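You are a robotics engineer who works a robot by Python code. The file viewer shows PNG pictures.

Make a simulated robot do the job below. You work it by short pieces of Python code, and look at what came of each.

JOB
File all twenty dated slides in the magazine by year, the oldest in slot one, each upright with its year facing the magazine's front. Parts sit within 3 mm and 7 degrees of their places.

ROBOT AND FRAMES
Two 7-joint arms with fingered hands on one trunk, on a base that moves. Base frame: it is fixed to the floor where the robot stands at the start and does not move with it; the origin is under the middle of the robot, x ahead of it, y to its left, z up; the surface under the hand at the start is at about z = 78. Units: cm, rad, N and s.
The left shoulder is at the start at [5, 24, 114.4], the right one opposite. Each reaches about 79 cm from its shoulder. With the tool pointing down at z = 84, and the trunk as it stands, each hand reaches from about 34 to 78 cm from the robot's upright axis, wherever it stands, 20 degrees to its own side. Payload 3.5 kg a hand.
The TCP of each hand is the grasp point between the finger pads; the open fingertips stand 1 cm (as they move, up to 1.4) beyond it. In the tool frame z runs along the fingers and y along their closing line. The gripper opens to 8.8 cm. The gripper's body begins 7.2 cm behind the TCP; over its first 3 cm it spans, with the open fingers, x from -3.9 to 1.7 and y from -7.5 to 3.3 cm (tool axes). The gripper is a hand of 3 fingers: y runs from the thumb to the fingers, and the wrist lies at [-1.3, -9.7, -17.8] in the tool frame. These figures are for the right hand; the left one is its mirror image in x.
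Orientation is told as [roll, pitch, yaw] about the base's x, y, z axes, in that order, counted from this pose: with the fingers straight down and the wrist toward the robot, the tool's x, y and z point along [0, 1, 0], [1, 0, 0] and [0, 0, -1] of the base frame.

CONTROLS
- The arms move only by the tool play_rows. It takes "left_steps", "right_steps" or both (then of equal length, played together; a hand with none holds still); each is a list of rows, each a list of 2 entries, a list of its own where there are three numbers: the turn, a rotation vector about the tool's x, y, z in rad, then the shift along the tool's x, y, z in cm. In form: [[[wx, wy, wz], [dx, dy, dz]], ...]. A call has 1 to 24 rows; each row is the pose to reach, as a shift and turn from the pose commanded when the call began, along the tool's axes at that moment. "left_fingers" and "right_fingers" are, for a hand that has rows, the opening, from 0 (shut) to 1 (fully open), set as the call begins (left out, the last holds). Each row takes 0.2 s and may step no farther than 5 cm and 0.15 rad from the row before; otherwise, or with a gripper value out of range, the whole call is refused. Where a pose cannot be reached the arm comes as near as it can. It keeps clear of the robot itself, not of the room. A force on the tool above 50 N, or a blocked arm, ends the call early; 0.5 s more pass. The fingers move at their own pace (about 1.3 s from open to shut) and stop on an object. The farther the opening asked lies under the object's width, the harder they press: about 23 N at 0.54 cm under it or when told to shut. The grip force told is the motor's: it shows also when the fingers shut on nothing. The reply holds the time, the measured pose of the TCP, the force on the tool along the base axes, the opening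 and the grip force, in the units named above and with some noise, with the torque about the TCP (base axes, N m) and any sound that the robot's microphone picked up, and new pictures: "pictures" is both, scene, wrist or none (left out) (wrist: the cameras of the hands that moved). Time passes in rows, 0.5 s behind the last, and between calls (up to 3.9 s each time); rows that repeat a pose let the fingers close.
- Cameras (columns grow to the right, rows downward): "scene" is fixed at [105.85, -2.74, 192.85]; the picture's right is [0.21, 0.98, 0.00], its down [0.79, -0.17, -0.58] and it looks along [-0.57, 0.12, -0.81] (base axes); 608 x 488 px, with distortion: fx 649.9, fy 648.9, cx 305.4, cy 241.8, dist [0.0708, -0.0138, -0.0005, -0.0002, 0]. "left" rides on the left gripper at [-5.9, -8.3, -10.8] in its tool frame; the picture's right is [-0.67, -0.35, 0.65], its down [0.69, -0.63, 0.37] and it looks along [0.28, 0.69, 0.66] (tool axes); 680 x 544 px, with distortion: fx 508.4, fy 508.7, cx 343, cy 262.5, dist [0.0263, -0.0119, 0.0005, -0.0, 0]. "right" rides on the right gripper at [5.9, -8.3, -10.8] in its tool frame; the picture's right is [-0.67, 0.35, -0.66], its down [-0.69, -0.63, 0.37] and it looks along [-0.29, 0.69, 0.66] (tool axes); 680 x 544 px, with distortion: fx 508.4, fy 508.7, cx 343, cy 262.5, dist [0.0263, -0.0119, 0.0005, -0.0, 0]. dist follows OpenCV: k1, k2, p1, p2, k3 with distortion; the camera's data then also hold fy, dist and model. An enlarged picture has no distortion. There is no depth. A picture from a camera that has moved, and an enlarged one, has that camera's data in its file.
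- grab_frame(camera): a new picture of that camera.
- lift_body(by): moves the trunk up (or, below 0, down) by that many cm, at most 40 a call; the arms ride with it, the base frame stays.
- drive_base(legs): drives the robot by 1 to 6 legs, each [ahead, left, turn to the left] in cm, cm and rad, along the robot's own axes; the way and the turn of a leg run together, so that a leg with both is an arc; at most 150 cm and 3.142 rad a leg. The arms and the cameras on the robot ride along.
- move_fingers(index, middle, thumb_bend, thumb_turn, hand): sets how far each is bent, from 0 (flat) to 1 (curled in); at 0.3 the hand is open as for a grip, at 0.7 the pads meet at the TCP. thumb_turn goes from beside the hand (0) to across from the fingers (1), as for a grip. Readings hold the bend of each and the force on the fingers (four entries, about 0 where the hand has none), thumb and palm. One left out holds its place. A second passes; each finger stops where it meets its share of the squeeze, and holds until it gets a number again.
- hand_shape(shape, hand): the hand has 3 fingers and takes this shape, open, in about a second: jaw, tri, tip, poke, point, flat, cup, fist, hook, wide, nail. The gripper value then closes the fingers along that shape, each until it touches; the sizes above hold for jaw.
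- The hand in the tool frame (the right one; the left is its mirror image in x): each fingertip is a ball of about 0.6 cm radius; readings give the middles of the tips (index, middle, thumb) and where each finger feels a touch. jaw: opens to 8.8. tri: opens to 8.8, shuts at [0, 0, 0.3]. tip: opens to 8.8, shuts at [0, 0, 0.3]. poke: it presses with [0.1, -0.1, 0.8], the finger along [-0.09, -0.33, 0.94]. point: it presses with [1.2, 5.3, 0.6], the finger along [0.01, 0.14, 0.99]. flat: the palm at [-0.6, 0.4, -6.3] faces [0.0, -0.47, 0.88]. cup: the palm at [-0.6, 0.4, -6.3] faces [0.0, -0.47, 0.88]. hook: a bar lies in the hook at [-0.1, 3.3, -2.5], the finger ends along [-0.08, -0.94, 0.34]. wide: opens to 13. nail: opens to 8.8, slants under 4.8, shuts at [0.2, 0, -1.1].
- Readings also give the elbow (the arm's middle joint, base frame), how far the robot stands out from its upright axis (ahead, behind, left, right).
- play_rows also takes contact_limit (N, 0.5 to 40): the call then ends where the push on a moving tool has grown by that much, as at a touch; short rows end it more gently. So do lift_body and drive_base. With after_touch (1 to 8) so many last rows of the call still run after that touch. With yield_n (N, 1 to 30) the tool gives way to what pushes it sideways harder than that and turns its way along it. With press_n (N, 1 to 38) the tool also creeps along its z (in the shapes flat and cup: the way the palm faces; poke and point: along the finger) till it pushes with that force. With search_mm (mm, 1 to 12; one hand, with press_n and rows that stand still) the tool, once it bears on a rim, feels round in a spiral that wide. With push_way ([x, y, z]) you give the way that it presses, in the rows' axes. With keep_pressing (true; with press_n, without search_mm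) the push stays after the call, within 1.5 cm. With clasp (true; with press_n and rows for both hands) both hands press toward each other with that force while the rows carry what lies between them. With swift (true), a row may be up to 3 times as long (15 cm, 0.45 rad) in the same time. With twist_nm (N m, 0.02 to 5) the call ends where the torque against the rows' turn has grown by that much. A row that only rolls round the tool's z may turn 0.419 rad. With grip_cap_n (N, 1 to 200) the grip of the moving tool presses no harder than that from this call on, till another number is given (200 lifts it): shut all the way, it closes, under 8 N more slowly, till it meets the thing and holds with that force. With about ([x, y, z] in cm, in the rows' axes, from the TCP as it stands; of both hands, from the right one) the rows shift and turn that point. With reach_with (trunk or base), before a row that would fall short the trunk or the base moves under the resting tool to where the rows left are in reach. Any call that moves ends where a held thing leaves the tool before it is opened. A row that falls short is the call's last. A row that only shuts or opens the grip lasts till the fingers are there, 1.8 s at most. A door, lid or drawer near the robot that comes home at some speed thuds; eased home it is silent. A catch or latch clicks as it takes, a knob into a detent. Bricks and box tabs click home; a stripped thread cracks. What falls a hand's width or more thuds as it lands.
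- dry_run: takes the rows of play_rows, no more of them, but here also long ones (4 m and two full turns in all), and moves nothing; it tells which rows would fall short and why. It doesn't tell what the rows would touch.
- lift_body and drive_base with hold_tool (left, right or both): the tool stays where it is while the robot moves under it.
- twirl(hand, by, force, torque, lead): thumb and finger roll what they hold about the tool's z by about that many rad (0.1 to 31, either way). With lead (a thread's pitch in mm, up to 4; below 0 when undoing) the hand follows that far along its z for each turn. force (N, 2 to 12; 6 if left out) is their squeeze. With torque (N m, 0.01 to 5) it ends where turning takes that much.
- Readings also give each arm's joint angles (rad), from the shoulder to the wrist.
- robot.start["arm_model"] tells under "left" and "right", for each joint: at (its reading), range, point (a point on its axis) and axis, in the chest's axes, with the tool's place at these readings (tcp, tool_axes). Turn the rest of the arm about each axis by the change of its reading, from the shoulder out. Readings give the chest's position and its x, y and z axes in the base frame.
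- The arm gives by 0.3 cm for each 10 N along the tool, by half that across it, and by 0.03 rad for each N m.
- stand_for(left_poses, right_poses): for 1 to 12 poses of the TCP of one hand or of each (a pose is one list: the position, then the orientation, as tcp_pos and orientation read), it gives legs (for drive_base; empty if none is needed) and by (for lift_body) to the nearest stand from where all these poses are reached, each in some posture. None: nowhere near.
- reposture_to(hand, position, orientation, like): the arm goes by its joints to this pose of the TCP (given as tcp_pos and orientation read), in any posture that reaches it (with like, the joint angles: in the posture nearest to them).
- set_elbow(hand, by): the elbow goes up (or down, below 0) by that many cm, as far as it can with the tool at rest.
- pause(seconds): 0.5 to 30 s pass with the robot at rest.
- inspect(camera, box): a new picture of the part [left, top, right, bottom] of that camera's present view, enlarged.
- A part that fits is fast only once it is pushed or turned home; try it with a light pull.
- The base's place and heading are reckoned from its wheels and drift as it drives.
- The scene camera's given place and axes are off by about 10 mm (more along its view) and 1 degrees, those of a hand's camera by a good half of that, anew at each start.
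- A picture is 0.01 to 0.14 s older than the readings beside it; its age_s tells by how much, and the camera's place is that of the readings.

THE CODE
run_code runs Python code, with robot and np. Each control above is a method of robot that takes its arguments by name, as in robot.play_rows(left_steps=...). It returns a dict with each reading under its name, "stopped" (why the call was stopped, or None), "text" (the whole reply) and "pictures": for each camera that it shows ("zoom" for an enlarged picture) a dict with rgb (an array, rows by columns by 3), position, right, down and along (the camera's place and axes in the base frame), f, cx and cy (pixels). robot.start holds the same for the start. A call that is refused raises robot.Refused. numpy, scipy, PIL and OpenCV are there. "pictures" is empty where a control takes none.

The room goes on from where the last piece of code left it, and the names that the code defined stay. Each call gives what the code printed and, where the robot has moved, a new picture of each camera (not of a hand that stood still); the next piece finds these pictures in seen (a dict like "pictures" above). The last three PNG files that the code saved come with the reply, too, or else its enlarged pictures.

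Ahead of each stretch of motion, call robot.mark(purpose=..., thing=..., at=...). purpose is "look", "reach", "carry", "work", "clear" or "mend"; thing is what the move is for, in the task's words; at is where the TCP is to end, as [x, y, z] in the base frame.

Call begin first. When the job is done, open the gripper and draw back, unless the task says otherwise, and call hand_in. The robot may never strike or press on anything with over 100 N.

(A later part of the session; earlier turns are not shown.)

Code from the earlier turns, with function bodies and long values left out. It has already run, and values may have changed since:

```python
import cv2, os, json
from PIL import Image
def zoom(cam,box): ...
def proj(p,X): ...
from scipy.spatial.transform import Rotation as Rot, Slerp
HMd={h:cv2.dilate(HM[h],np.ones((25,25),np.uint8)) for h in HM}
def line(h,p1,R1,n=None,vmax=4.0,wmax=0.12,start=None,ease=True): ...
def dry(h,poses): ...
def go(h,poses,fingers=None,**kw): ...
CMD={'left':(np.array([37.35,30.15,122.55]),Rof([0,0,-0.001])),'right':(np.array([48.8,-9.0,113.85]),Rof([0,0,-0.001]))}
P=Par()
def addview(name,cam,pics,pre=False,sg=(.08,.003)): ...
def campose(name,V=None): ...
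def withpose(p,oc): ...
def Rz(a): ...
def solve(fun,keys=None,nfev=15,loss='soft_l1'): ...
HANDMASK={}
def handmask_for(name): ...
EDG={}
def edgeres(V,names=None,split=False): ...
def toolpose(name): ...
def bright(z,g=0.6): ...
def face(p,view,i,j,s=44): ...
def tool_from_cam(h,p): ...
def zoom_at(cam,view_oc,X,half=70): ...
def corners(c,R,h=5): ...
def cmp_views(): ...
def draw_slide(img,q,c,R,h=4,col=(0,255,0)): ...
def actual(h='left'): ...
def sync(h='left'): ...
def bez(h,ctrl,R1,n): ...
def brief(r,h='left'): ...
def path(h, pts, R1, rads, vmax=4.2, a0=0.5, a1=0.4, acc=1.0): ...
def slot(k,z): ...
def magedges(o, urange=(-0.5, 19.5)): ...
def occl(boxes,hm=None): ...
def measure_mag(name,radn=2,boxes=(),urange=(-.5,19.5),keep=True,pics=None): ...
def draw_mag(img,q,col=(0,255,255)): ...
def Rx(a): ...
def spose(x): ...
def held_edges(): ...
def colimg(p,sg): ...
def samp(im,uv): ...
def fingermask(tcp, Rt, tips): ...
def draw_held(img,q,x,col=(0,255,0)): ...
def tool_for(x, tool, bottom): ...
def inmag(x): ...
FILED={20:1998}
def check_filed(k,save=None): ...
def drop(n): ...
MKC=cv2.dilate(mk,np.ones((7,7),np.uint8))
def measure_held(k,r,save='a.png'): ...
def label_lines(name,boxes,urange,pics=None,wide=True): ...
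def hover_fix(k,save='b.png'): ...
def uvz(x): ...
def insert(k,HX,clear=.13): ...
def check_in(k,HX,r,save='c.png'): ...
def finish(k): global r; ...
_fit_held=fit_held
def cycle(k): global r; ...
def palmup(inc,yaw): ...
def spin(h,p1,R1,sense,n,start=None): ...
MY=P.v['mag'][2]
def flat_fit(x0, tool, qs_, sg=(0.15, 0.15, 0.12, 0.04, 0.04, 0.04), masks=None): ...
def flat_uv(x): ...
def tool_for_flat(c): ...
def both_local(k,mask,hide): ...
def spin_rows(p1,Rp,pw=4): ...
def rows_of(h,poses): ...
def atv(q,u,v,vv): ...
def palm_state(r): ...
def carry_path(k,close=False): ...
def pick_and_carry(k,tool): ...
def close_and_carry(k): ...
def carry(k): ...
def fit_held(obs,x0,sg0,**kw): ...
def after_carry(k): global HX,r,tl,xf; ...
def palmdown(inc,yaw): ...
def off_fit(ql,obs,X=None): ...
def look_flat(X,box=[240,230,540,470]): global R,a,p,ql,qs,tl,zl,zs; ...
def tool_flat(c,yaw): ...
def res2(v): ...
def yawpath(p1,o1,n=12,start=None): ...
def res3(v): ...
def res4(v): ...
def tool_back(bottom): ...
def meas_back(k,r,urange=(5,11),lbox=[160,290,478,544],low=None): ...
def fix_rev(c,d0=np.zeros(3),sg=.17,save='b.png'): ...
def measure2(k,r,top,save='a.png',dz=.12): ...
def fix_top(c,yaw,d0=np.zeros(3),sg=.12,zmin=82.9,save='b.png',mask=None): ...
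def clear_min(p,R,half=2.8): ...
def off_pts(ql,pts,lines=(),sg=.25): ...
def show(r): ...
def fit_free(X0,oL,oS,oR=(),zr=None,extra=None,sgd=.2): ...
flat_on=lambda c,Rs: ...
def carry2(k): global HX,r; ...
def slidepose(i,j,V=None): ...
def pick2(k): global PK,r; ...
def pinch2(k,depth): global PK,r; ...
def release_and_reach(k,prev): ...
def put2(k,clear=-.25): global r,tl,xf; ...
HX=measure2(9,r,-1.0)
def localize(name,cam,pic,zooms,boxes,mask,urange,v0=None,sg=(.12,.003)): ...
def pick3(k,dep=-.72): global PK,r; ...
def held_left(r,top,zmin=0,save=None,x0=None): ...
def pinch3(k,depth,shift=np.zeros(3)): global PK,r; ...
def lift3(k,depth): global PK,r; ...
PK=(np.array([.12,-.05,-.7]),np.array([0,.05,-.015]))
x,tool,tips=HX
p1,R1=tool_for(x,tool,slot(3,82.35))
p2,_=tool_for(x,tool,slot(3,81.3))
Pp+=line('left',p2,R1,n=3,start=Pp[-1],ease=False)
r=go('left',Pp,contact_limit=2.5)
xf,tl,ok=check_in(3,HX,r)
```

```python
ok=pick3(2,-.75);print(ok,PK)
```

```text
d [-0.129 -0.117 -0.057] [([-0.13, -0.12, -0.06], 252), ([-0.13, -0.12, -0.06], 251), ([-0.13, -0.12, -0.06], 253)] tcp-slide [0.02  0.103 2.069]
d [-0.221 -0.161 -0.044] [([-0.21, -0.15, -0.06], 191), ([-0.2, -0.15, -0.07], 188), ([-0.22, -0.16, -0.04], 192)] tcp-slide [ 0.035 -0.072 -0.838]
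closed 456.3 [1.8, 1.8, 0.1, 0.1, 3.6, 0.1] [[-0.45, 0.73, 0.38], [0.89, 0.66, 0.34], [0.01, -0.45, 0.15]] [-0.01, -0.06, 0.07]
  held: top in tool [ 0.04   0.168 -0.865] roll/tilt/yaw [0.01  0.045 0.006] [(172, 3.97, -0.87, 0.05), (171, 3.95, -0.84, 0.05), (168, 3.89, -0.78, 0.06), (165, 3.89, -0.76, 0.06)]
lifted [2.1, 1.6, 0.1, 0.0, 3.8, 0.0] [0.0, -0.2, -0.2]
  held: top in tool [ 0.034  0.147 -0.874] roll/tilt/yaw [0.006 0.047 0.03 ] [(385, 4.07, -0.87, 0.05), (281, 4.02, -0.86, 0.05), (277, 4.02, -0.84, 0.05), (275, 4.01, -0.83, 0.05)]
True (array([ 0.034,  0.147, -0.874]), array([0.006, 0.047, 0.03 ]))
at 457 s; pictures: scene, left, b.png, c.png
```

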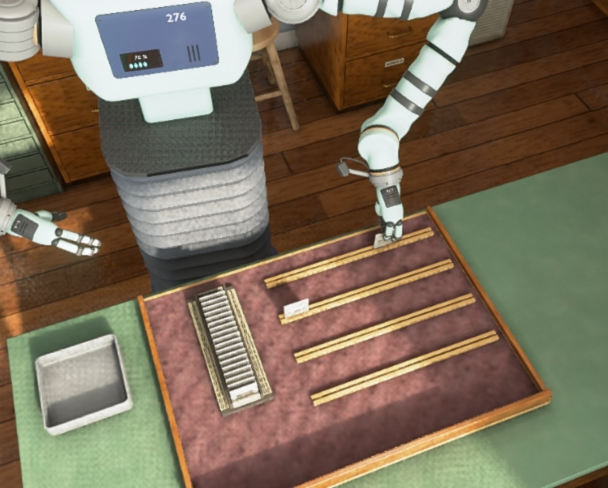

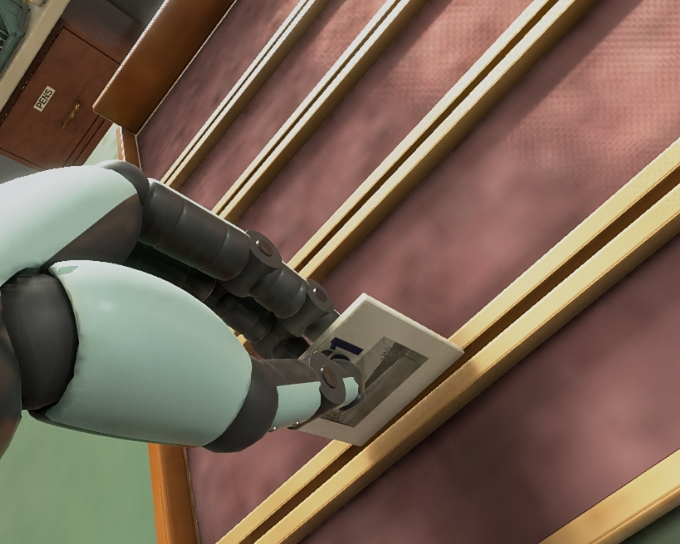

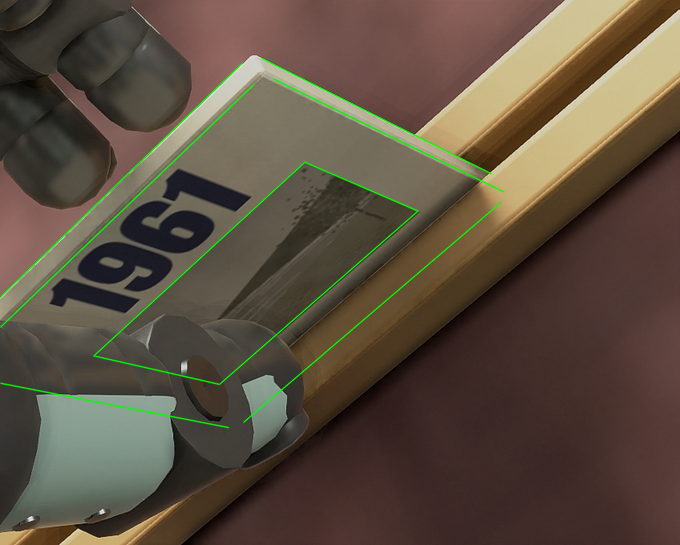

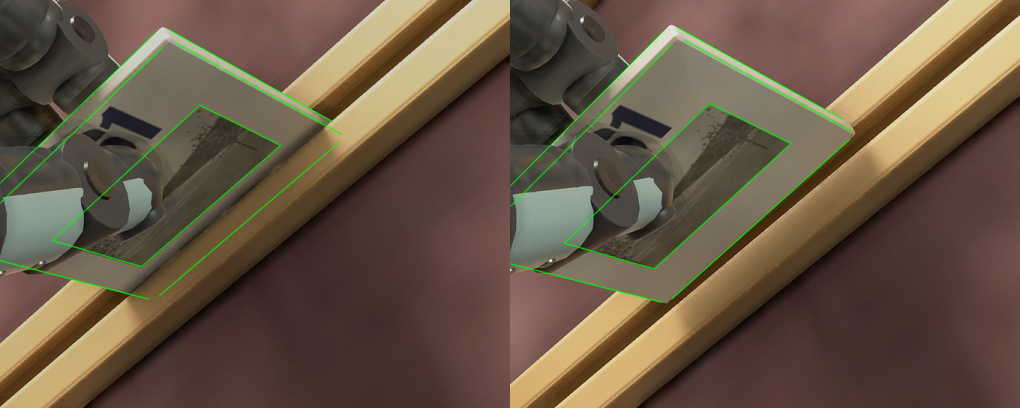

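```python
ok=carry2(2);print(ok)
```

```text
carried 23 rows at 2.4 [2.5, 1.9, 0.1, 0.1, 4.2, 0.1] elbow [26.11, 21.68, 106.38] q [0.799, 0.358, -1.412, 1.911, 0.817, -2.107, 2.452] []
  held: top in tool [ 0.031  0.179 -0.865] roll/tilt/yaw [-0.013  0.07   0.072] [(384, 4.02, -0.88, 0.07), (386, 4.02, -0.88, 0.07), (384, 4.02, -0.86, 0.07), (380, 4.02, -0.86, 0.07)]
edges (16, 5, 0.87) (8, 0, 0.81) vL [ 0.101 -0.133 -0.127  0.008  0.007 -0.001] top in tool [-0.02   0.034 -1.032]
   810 slot 2 du -0.15 dv -0.13 zb 83.24 roll/tilt/yaw deg [-0.6  0.9  1.8]
   810 slot 2 du -0.15 dv -0.13 zb 83.24 roll/tilt/yaw deg [-0.6  0.9  1.8]
   809 slot 2 du -0.15 dv -0.13 zb 83.24 roll/tilt/yaw deg [-0.6  0.9  1.8]
   806 slot 2 du -0.14 dv -0.13 zb 83.24 roll/tilt/yaw deg [-0.6  0.9  1.8]
True
at 463 s; pictures: scene, left, a.png
```

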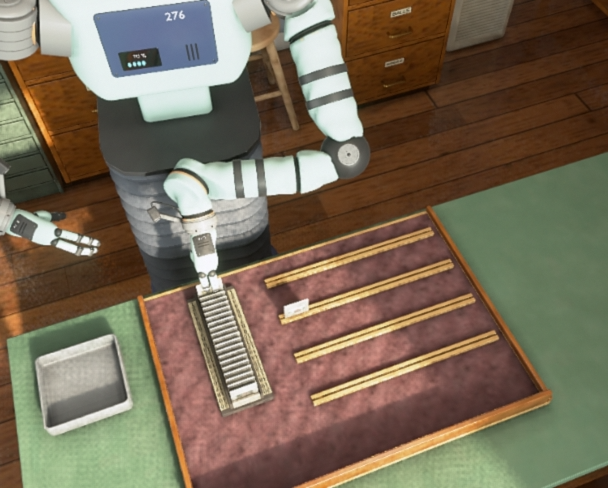

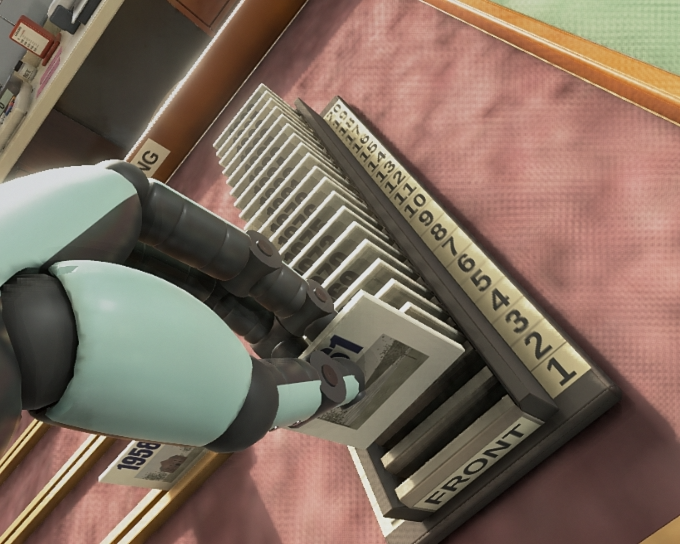

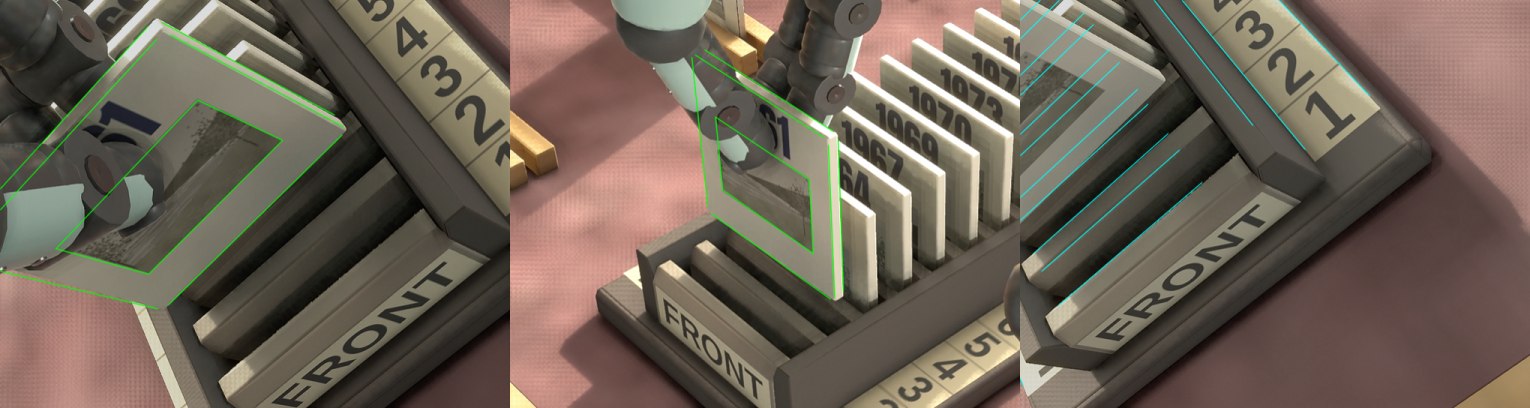

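```python
print(put2(2,clear=-.22))
```

```text
aim bottom z 81.96 force [-1.0, -0.4, -0.2] [2.5, 1.8, 0.0, 0.1, 4.1, 0.1]
(12, 4, 0.59) (7, 0, 0.72) rigid: slot 2 du -0.05 dv 0.07 zb 81.85 roll/tilt/yaw deg [ 0.5 -0.2  0.5] 
   fit: slot 2 du -0.03 dv -0.01 zb 81.83 roll/tilt/yaw deg [-0.6 -0.1  0.5]
t 467.8 None elbow [25.03, 34.27, 113.82] q [0.838, 0.848, -1.391, 1.984, 0.744, -1.574, 2.147] []
SEATED 1961 slot 2 du 0.15 dv 0.07 zb 80.06 roll/tilt/yaw deg [ 0.6 -5.8  0.7]
True
at 468 s; pictures: scene, left, c.png, d.png
```

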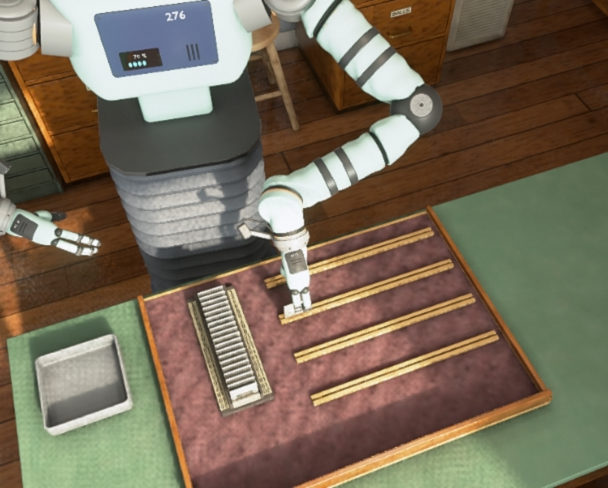

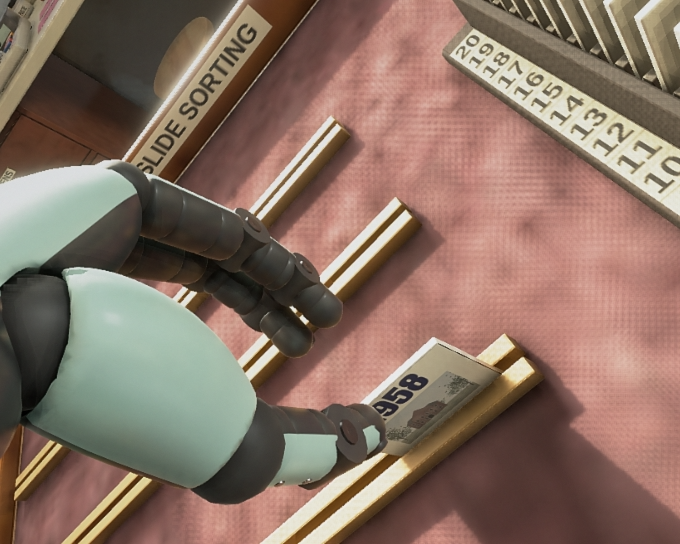

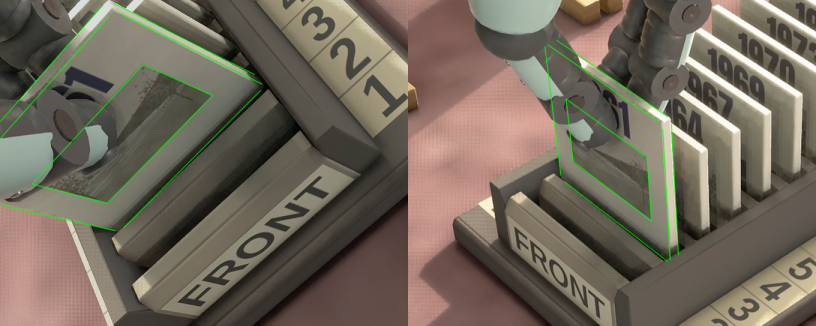

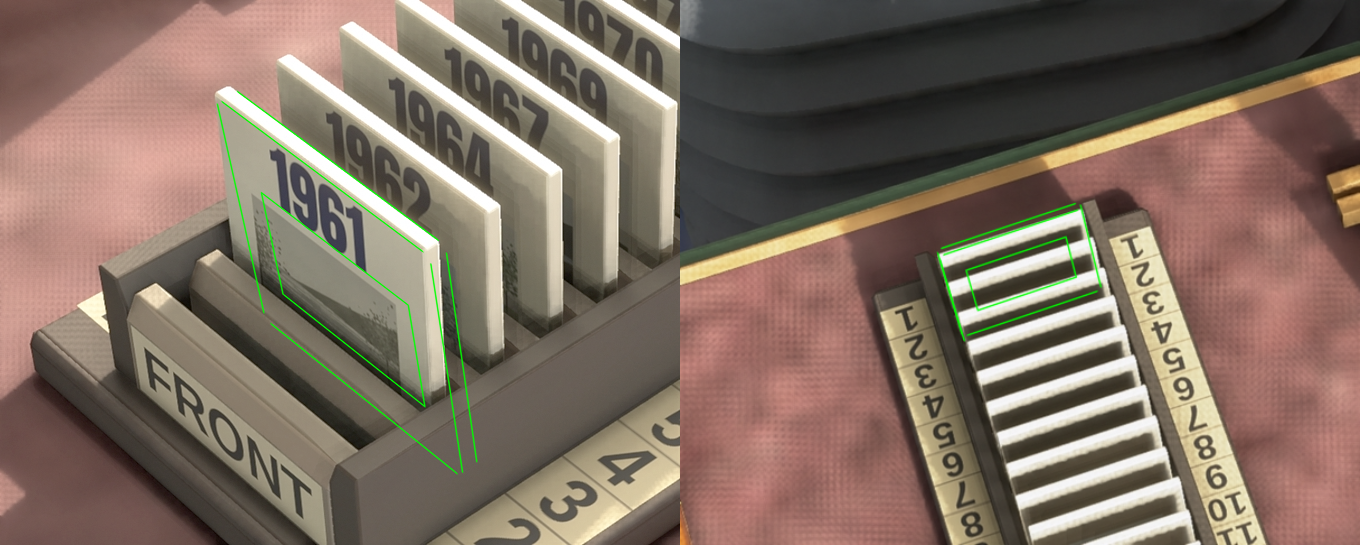

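```python
def locR(k,boxes,name='Rt'):
    pr=robot.grab_frame(camera='right')['pictures']['right'];addview(name,'right',[pr]);P.v['v_'+name]=P.v['v_R6'].copy()
    zr=zoom_at('right',campose(name),corners(slot(k+1,85.5),Rz(MY),7.5))
    n=localize(name,'right',pr,[zr],boxes,HMd['right'],(-.5,9),P.v['v_R6'],sg=(.08,.003));return zr,n
Rg=Rz(MY);boxes=[(slot(m,85.22),Rg) for m in FILED]
zr,n=locR(2,boxes);print(n,P.v['v_Rt'],P.v['v_R6'],campose('Rt')[0])
qr=withpose(zr,campose('Rt'));im=bright(zr,.7);draw_mag(im,qr)
for m in (2,3,4,5):draw_held(im,qr,np.r_[slot(m,85.2),0,0,MY])
Image.fromarray(cv2.resize(im,None,fx=1.6,fy=1.6)).save('a.png');drop('Rt')
```

```text
(6, 0, 0.52) [-0.099  0.169 -0.027 -0.001  0.004  0.004] [-0.018  0.098 -0.008 -0.003  0.001  0.001] [ 22.093 -34.864 109.927]
at 468 s; pictures: a.png
```

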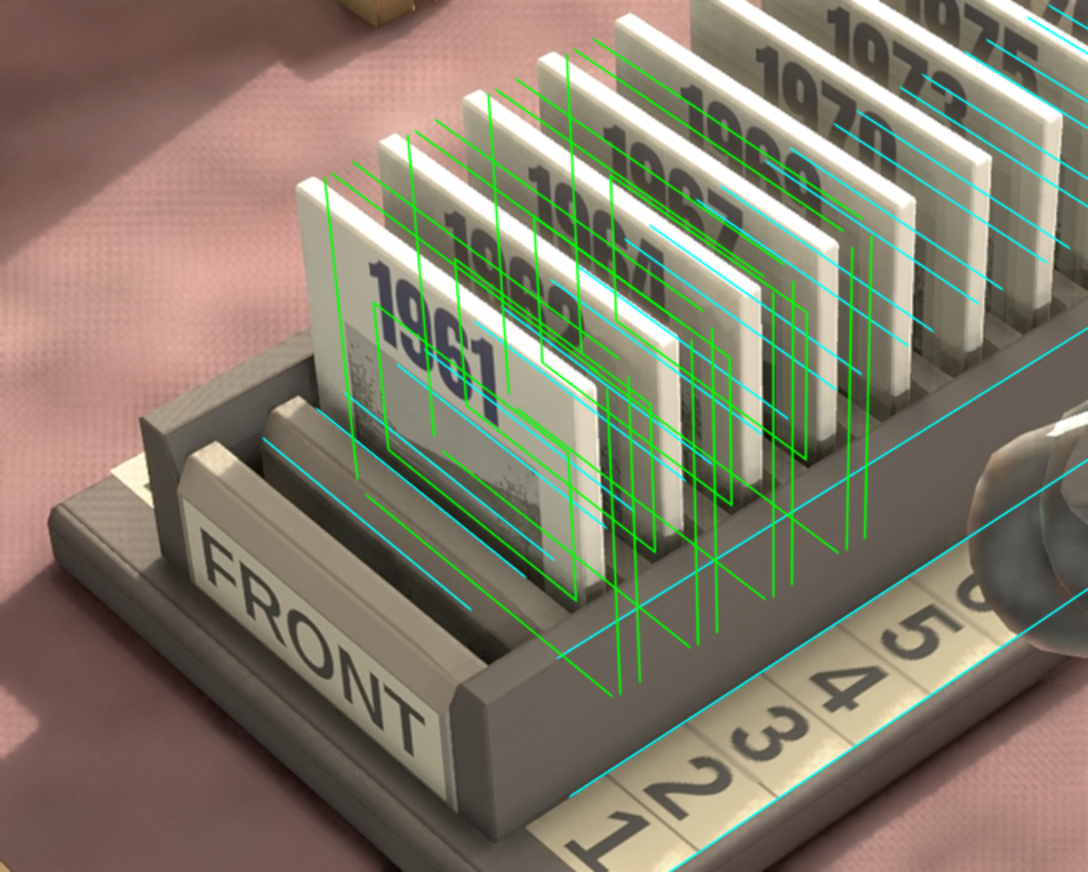

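```python
def locR(k,boxes,name='Rt',pad=7.5):
    pr=robot.grab_frame(camera='right')['pictures']['right'];addview(name,'right',[pr]);P.v['v_'+name]=np.zeros(6)
    # start from the calibrated place of this parked camera, not from its noisy reading
    o6,C6=campose('R6');o,C=campose(name);w=Rot.from_matrix(C6@C.T).as_rotvec();P.v['v_'+name][3:]=w;o,C=campose(name);P.v['v_'+name][:3]=o6-o;v0=P.v['v_'+name].copy()
    zr=zoom_at('right',campose(name),corners(slot(k+1,85.5),Rz(MY),pad));drop(name)
    addview(name,'right',[pr,zr],sg=(.05,.002));HANDMASK[name]=HMd['right'];P.v['v_'+name]=v0.copy();P.p0['v_'+name]=v0.copy()
    for it,rad in enumerate((2,1.3)):
        measure_mag(name,rad,boxes,(-.5,9),keep=False);EDG[name]+=label_lines(name,boxes,(-.5,5),wide=it==0)
        solve(lambda V:edgeres(V,[name]),keys=['v_'+name],nfev=8)
    return zr,(len(EDG[name]),sum(m['nm']=='line' for m in EDG[name]),round(float(np.median(np.abs(edgeres(P.v,[name])))),2),(campose(name)[0]-o6).round(3))
zr,n=locR(2,boxes);print(n)
qr=withpose(zr,campose('Rt'));im=bright(zr,.7);draw_mag(im,qr)
for m in (2,4,6):draw_held(im,qr,np.r_[slot(m,85.2),0,0,MY])
Image.fromarray(cv2.resize(im,None,fx=1.6,fy=1.6)).save('a.png')
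low=lambda q,X:X[:,2]<82.9;c=slot(2,85.2)
x,_=fit_held([(zr,qr,low)],np.r_[c,0,0,MY],[.1,.06,.15,.01,.05,.015],prior=lambda xs,Rs:(((xs[:,:3]-3.9*Rs[:,:,2]-c)@Rg[:,0])/.04)**2+(((xs[:,:3]-c)@Rg[:,1])/.05)**2);print(inmag(x));drop('Rt')
```

```text
(12, 4, 0.54, array([ 0.015,  0.006, -0.008]))
slot 2 du -0.02 dv 0.02 zb 80.15 roll/tilt/yaw deg [-0.2 -0.1 -0.4]
at 468 s; pictures: a.png
```

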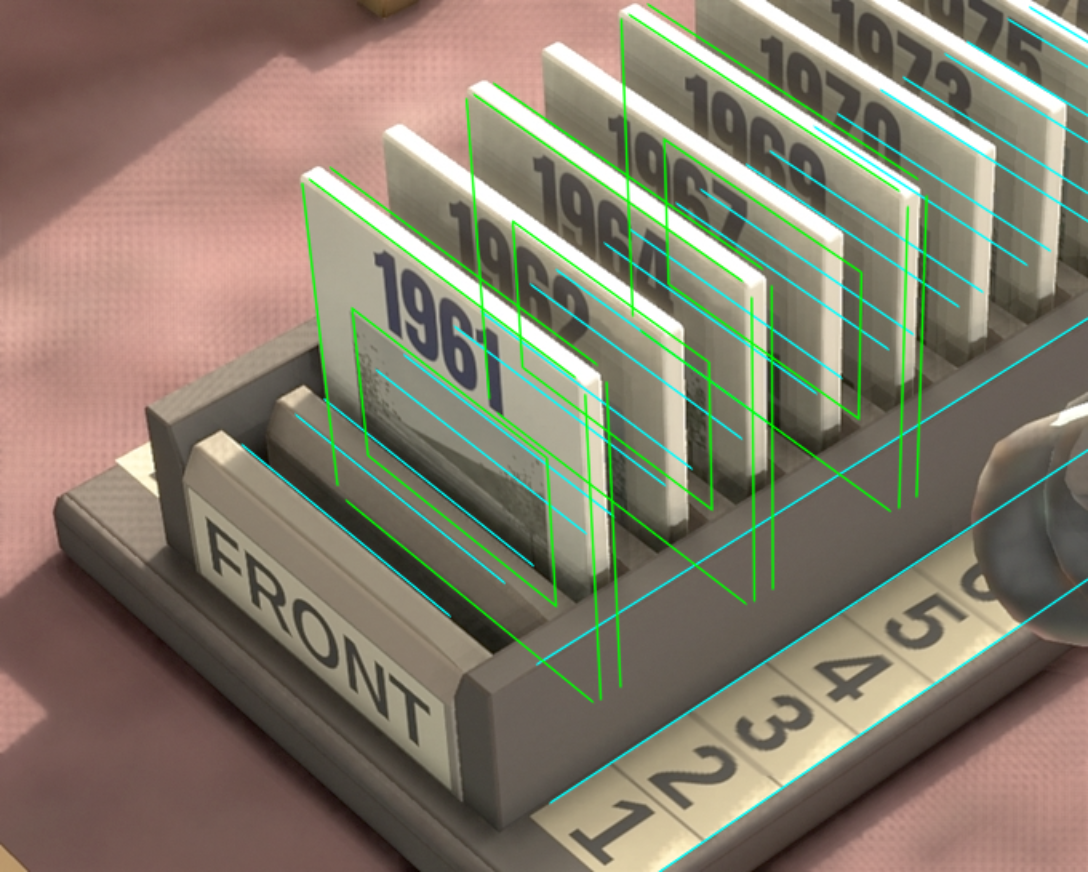

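```python
_loc1=localize
def localize(name,cam,pic,zooms,boxes,mask,urange,v0=None,sg=(.12,.003)):
    if cam=='left':return _loc1(name,cam,pic,zooms,boxes,mask,(urange[0],max(urange[1],5)),v0,sg)
    addview(name,'right',[pic]+zooms,sg=(.05,.002));HANDMASK[name]=mask;P.v['v_'+name]=np.zeros(6)
    o6,C6=campose('R6');o,C=campose(name);P.v['v_'+name][3:]=Rot.from_matrix(C6@C.T).as_rotvec();o,C=campose(name);P.v['v_'+name][:3]=o6-o;P.p0['v_'+name]=P.v['v_'+name].copy()
    boxes=list(boxes)+[(slot(m,85.2),Rz(MY)) for m in FILED if 4<m<12]
    for it,rad in enumerate((2,1.3)):
        measure_mag(name,rad,boxes,(-.5,9),keep=False);EDG[name]+=label_lines(name,boxes,(-.5,5),wide=it==0)
        solve(lambda V:edgeres(V,[name]),keys=['v_'+name],nfev=8)
    return len(EDG[name]),sum(m['nm']=='line' for m in EDG[name]),round(float(np.median(np.abs(edgeres(P.v,[name])))),2),(campose(name)[0]-o6).round(2).tolist()
ok=pick3(1,-.72);print(ok,PK)
```

```text
d [ 0.034 -0.171  0.079] [([0.03, -0.17, 0.09], 217), ([0.03, -0.17, 0.08], 218), ([0.02, -0.18, 0.1], 214)] tcp-slide [ 0.286 -0.057  2.254]
d [-0.057 -0.176 -0.025] [([-0.06, -0.18, -0.02], 191), ([-0.06, -0.18, -0.02], 186), ([-0.08, -0.19, 0.0], 190)] tcp-slide [ 0.023 -0.07  -0.652]
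closed 470.8 [2.5, 1.8, 0.0, 0.1, 4.3, 0.0] [[-0.53, 0.6, 0.42], [0.86, 0.55, 0.44], [-0.04, -0.63, 0.31]] [0.19, -0.02, 0.25]
  held: top in tool [ 0.071  0.05  -0.707] roll/tilt/yaw [-0.004  0.038  0.009] [(183, 3.38, -0.71, 0.04), (195, 3.07, -0.73, 0.07), (183, 3.1, -0.71, 0.07), (160, 2.84, -0.53, 0.07)]
lifted [2.8, 1.8, 0.0, 0.0, 4.5, 0.1] [0.0, -1.1, 0.7]
  held: top in tool [ 0.078  0.048 -0.688] roll/tilt/yaw [-0.005  0.041  0.022] [(401, 3.58, -0.69, 0.04), (399, 3.33, -0.72, 0.05), (387, 2.89, -0.79, 0.09), (260, 2.42, -0.5, 0.04)]
True (array([ 0.078,  0.048, -0.688]), array([-0.005,  0.041,  0.022]))
at 472 s; pictures: scene, left, b.png, c.png
```

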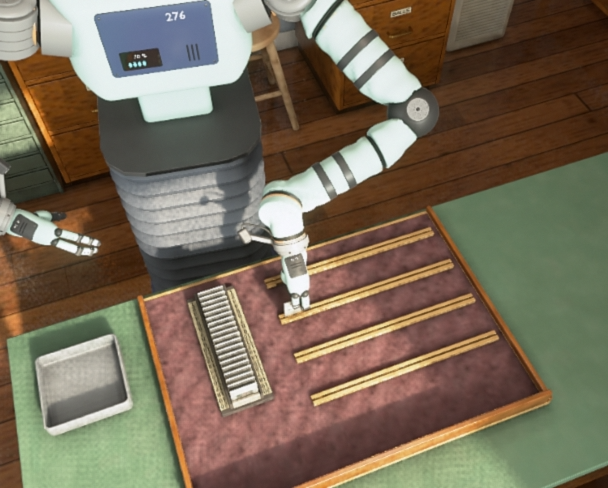

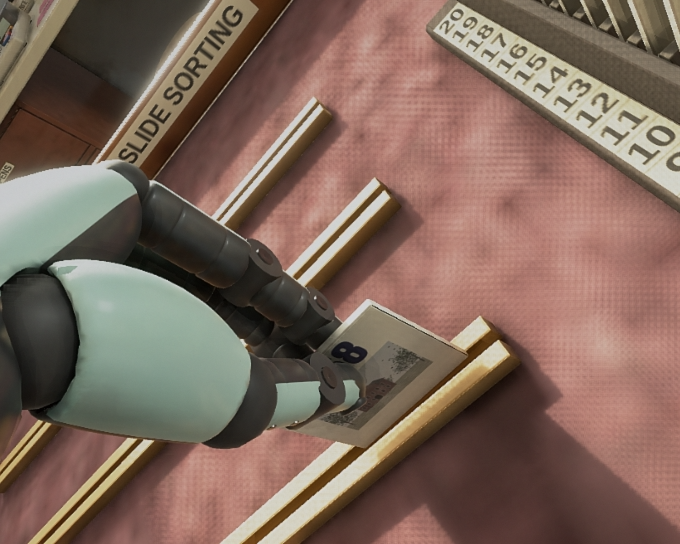

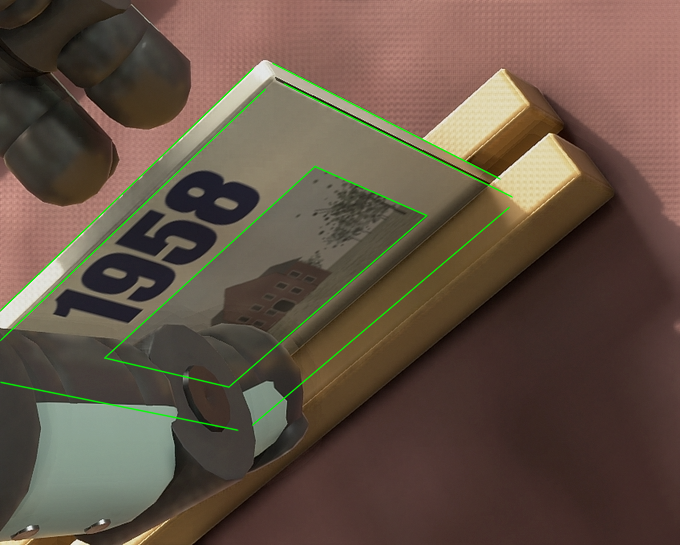

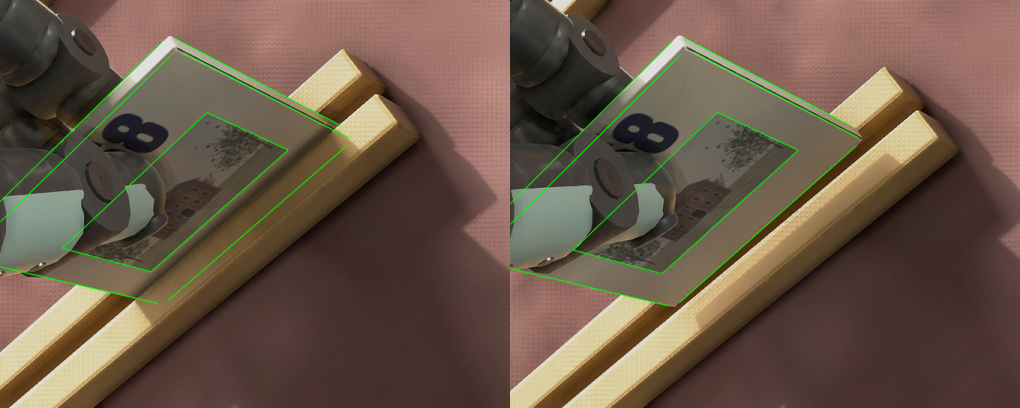

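```python
ok=carry2(1);print(ok)
```

```text
carried 15 rows at 2.4 [2.8, 1.7, 0.0, 0.0, 4.6, 0.1] elbow [27.13, 20.99, 107.14] q [0.84, 0.346, -1.457, 1.916, 0.88, -2.152, 2.539] []
  held: top in tool [ 0.089  0.074 -0.662] roll/tilt/yaw [-0.007  0.053  0.028] [(386, 3.57, -0.69, 0.05), (387, 3.57, -0.68, 0.05), (382, 3.57, -0.67, 0.05), (381, 3.58, -0.66, 0.05)]
edges (14, 5, 0.4) (8, 2, 0.8, [0.02, 0.0, -0.01]) vL [ 0.153 -0.284 -0.141  0.016  0.008  0.001] top in tool [-0.051 -0.214 -1.011]
   695 slot 1 du 0.04 dv -0.16 zb 83.11 roll/tilt/yaw deg [ 0.6 -0.3 -0.1]
   691 slot 1 du 0.05 dv -0.16 zb 83.11 roll/tilt/yaw deg [ 0.6 -0.3 -0.1]
   691 slot 1 du 0.05 dv -0.16 zb 83.11 roll/tilt/yaw deg [ 0.6 -0.3 -0.1]
   685 slot 1 du 0.05 dv -0.16 zb 83.11 roll/tilt/yaw deg [ 0.6 -0.3 -0.1]
True
at 475 s; pictures: scene, left, a.png
```

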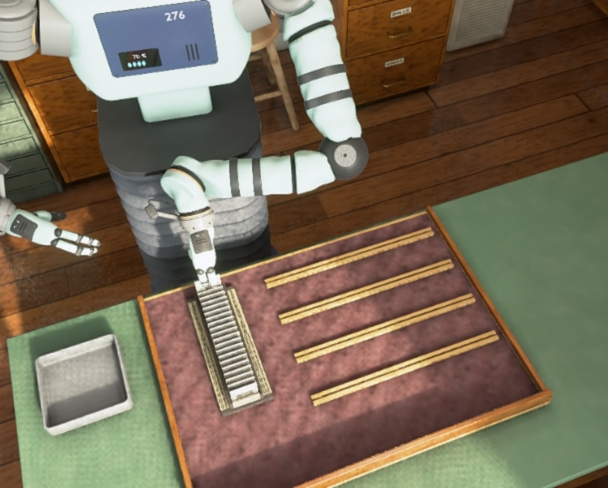

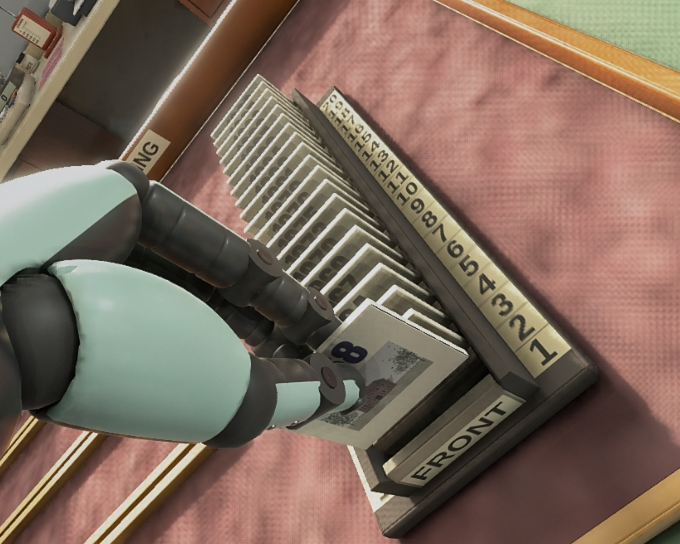

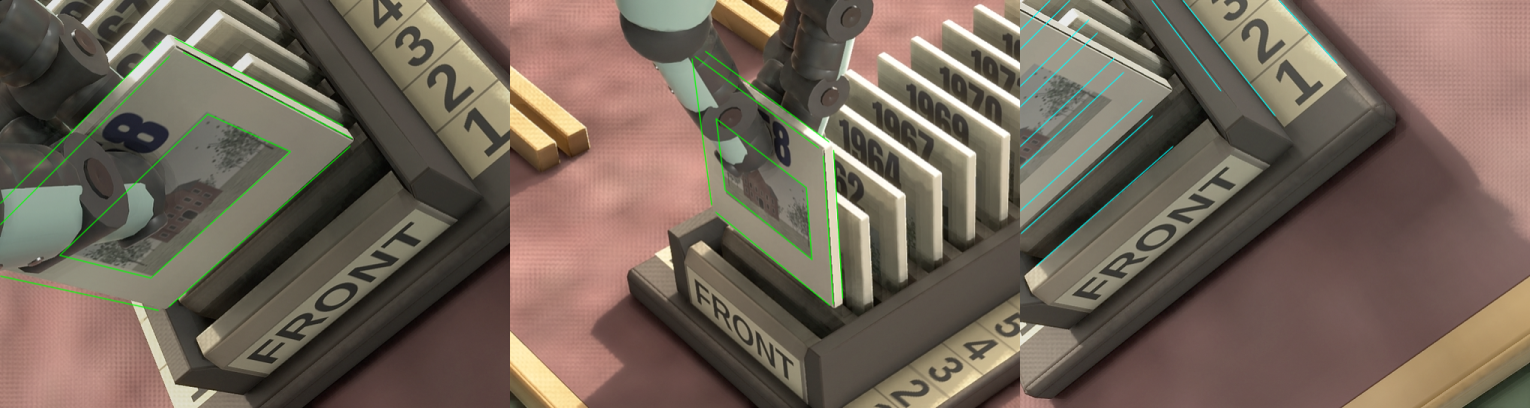

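```python
x,tool,tips=HX;tool=(x[:3]-tool[1]@np.array([.06,-.02,-.79]),tool[1]);HX=(x,tool,tips)
r,xf,tl,ok=insert(1,HX,clear=-.15)
z1=zoom('left',[330,300,590,508]);z2=zoom_at('right',campose('R6'),corners(slot(1,86.3),Rz(MY),6))
Image.fromarray(np.hstack([cv2.resize(bright(z,.7),(680,544)) for z in (z1,z2)])).save('a.png')
```

```text
STOPPED stopped in row 5 (left hand): the force on the tool changed by as much as was asked; the commanded pose now lies on the row's line, as far along as the tool got
aim bottom z 81.87 force [0.1, 0.0, 0.8] [3.0, 1.4, 0.0, 0.1, 4.7, 0.0]
(14, 5, 0.38) (6, 1, 0.88, [0.03, 0.0, -0.01]) rigid: slot 1 du 0.30 dv 0.17 zb 81.88 roll/tilt/yaw deg [ 0.2 -0.1 -0. ] 
   fit: slot 1 du 0.03 dv -0.03 zb 82.01 roll/tilt/yaw deg [-1.5  1.8 -0.3]
at 477 s; pictures: scene, left, c.png, a.png
```

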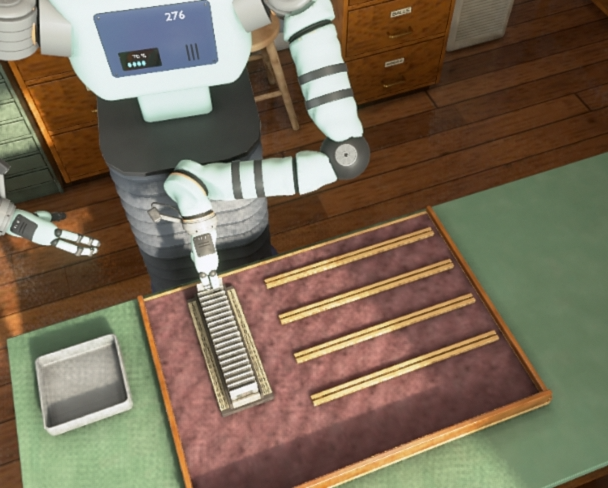

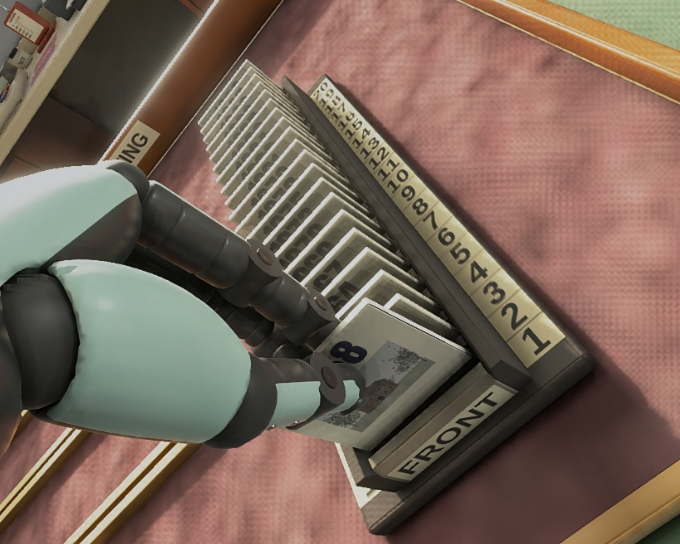

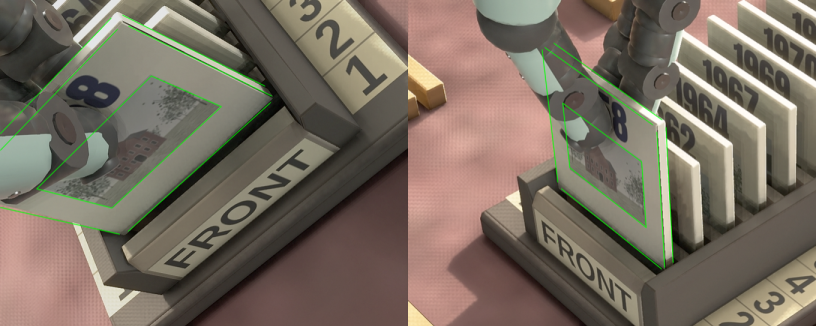

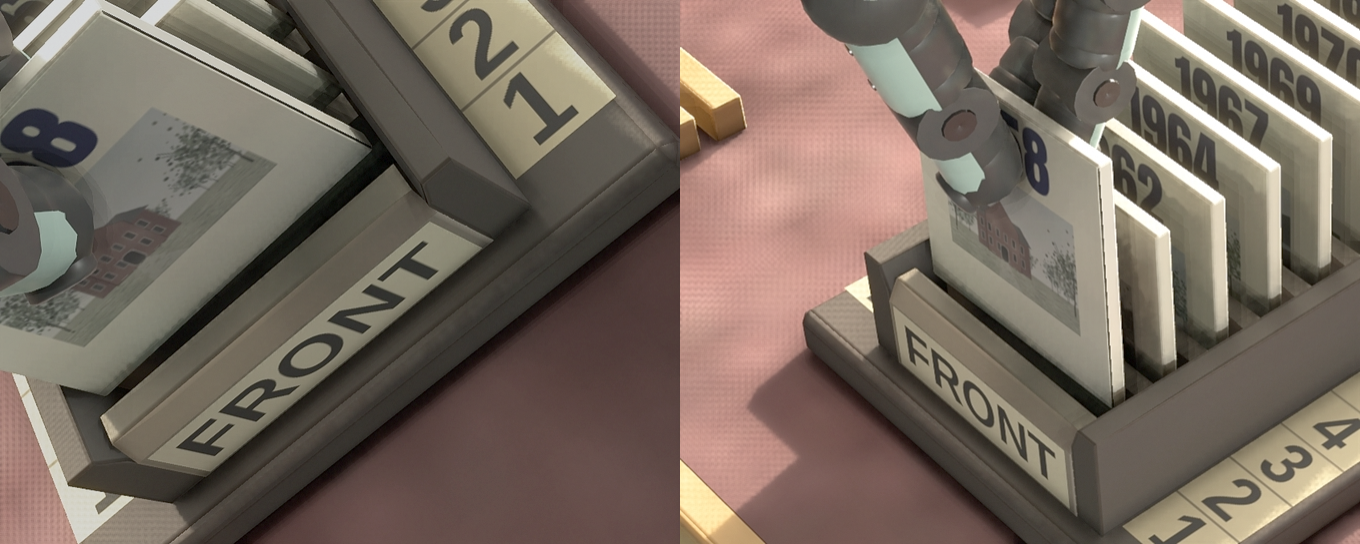

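```python
k=1;a,R,p=actual();zl=zoom('left',[285,290,565,514]);zl2=zoom('left',[380,250,680,490])
box=[(slot(1,87.0),Rg)]+[(slot(m,85.2),Rg) for m in FILED if m<=8]
n=_loc1('Lh','left',p,[zl2],box,MKC,(-1,9));tool=toolpose('Lh');a,Rt=tool;print(n,P.v['v_Lh'])
tips=np.array(r['left_fingertips'])
zr,n2=locR(0,box,'Rh',6);print(n2)
ql=withpose(zl,campose('Lh'));qr=withpose(zr,campose('Rh'));fm=fingermask(a,Rt,tips);hm=handmask_for('Lh');hr=handmask_for('Rh')
obs=[(zl,ql,lambda q,X:hm(q,X)|(X[:,2]<81.7)),(zr,qr,lambda q,X:fm(q,X)|hr(q,X)|(X[:,2]<81.7))]
F=[]
for s,(du,dv,dz) in enumerate([(0,0,0),(.15,0,0),(.3,0,0),(0.15,.15,0),(.15,0,.15),(0,0,-.15)]):
    F.append(_fit_held(obs,np.r_[slot(1,87.+dz)+Rg@[du+.1,dv,0],0,.02,MY],[.1,.13,.12,.025,.03,.03],seed=s,N=700,it=10))
for f in sorted(F,key=lambda f:-f[1]):print(round(f[1]),inmag(f[0]),Rt.T@(f[0][:3]-a))
x,_=max(F,key=lambda f:f[1]);ims=[]
for p_,q,_ in obs:
    im=bright(p_,.7);draw_held(im,q,x);draw_mag(im,q);ims.append(cv2.resize(im,(680,544)))
Image.fromarray(np.hstack(ims)).save('a.png');drop('Lh');drop('Rh')
print([l for l in r['text'].split('\n') if 'feel' in l or 'touch' in l])
```

```text
(22, 8, 0.58) [ 0.085 -0.366  0.02   0.014  0.008  0.001]
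(9, 3, 0.54, array([ 0.017,  0.001, -0.011]))
812 slot 1 du 0.02 dv -0.01 zb 82.04 roll/tilt/yaw deg [-1.2  1.6 -0.1] [ 0.02  -0.09  -0.842]
812 slot 1 du 0.03 dv -0.01 zb 82.03 roll/tilt/yaw deg [-1.1  1.5 -0.1] [ 0.02  -0.089 -0.837]
810 slot 1 du 0.03 dv -0.01 zb 82.03 roll/tilt/yaw deg [-1.2  1.5 -0.1] [ 0.021 -0.088 -0.835]
810 slot 1 du 0.02 dv -0.01 zb 82.03 roll/tilt/yaw deg [-1.2  1.5 -0.1] [ 0.02  -0.09  -0.837]
810 slot 1 du 0.02 dv -0.01 zb 82.04 roll/tilt/yaw deg [-1.2  1.5 -0.1] [ 0.019 -0.092 -0.842]
805 slot 1 du 0.03 dv -0.01 zb 82.03 roll/tilt/yaw deg [-1.2  1.5 -0.1] [ 0.02  -0.089 -0.836]
['left_touch: [[-0.52, 0.23, 0.41], [0.87, 0.09, 0.39], [-0.05, -0.16, 0.39]]']
at 477 s; pictures: a.png
```

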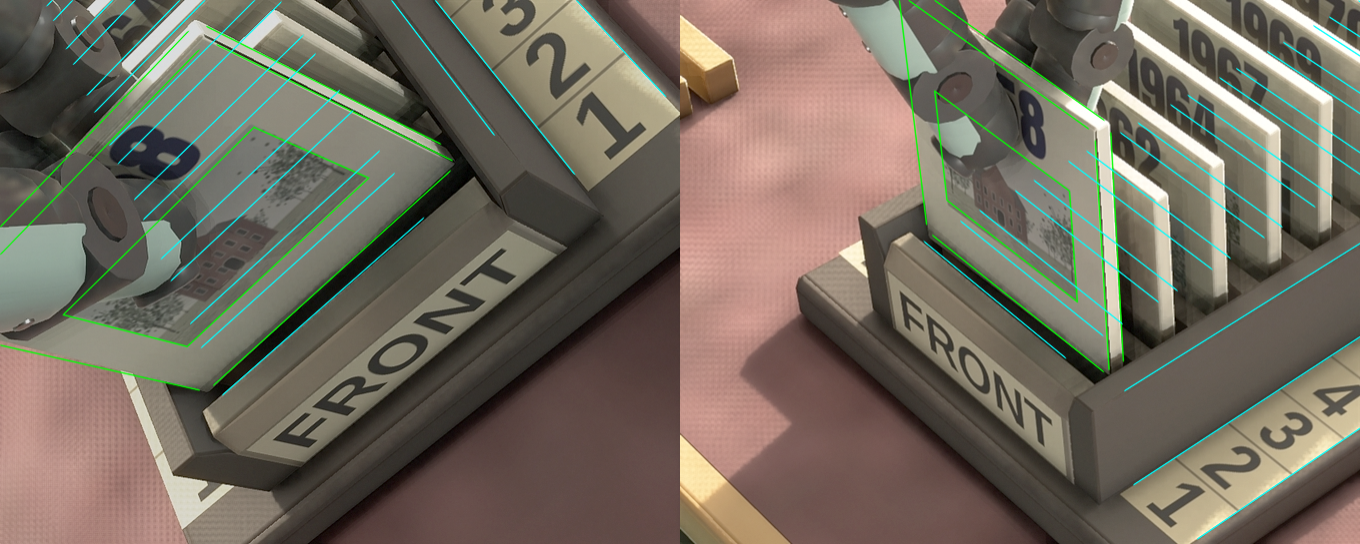

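```python
FILED[1]=1958;sync();a,Ra=CMD['left']
up=a+np.array([0,0,6.])
Pp=[(a+[0,0,.08],Ra)]+[(a+[0,0,h],Ra) for h in (.4,1.1,2.2,3.7,5.2,6.)]
t=dry('left',Pp);print(t)
if 'every row' in t:
    robot.mark(purpose='clear',thing='slide 1958 in slot 1',at=up.tolist())
    r=go('left',Pp,fingers=0.3);print(r['stopped'],[l for l in r['text'].split('\n') if 'sound' in l or 'hear' in l])
    boxes=[(slot(m,85.22),Rg) for m in FILED];zr,n=locR(0,boxes,'Rt',6.5);print(n);qr=withpose(zr,campose('Rt'));c=slot(1,85.2)
    x,_=fit_held([(zr,qr,low)],np.r_[c,0,0,MY],[.1,.06,.15,.01,.05,.015],prior=lambda xs,Rs:(((xs[:,:3]-3.9*Rs[:,:,2]-c)@Rg[:,0])/.04)**2+(((xs[:,:3]-c)@Rg[:,1])/.05)**2);print(inmag(x))
    im=bright(zr,.7);draw_held(im,qr,x);Image.fromarray(im).save('a.png');drop('Rt')
```

```text
every row is in reach
left fingertips at the last pose, as now bent (base frame): [[36.2, -7.8, 91.8], [36.0, -6.5, 91.8], [34.9, -7.6, 91.9]]
None []
(9, 3, 0.61, array([ 0.014,  0.001, -0.013]))
slot 1 du -0.02 dv 0.01 zb 80.15 roll/tilt/yaw deg [-0.3 -0.1 -0.4]
at 480 s; pictures: scene, left, a.png
```

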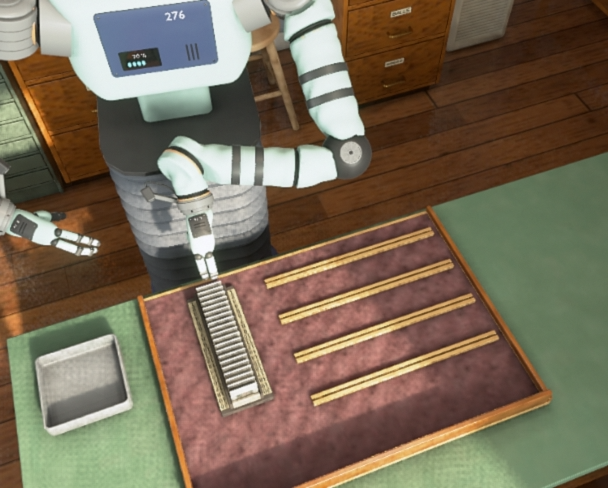

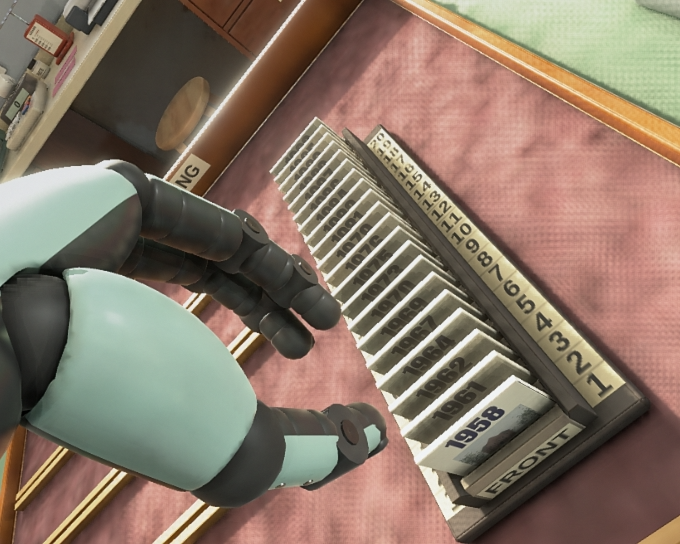

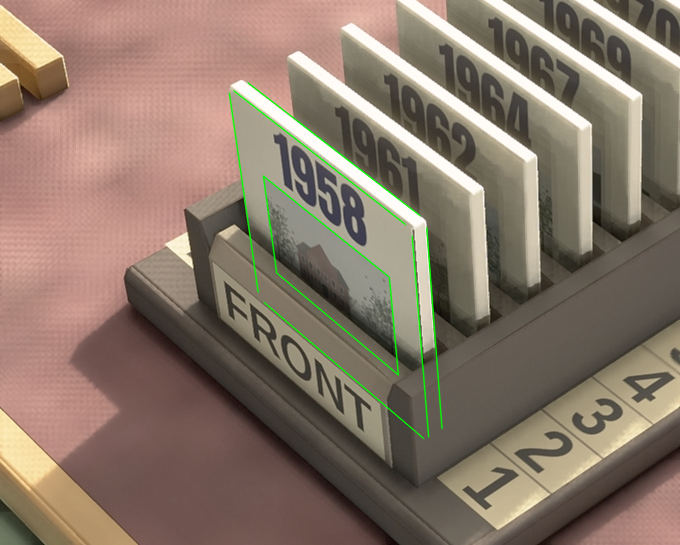

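```python
print([FILED[m] for m in range(1,21)])
ims=[]
for m0 in (4,10,17):
    z=zoom_at('right',campose('R6'),corners(slot(m0,85.8),Rg,8));q=withpose(z,campose('R6'));im=bright(z,.7)
    for m in range(1,21):
        for v in (-2.45,2.45):
            uv=proj(q,[slot(m,85.17)+Rg@[0,v,0]])[0];cv2.circle(im,(int(uv[0]*16),int(uv[1]*16)),28,(0,200,0),-1,cv2.LINE_AA,4)
    ims.append(cv2.resize(im,(680,544)))
Image.fromarray(np.hstack(ims[:2])).save('a.png')
zl=zoom('left',[255,105,485,289]);Image.fromarray(np.hstack([ims[2],cv2.resize(bright(zl,.7),(680,544))])).save('b.png')
zs_=zoom('scene',[135,265,335,425]);Image.fromarray(cv2.resize(zs_['rgb'],None,fx=1.6,fy=1.6,interpolation=cv2.INTER_CUBIC)).save('c.png')
```

```text
[1958, 1961, 1962, 1964, 1967, 1969, 1970, 1973, 1975, 1976, 1979, 1981, 1982, 1984, 1986, 1987, 1990, 1993, 1995, 1998]
at 480 s; pictures: a.png, b.png, c.png
```

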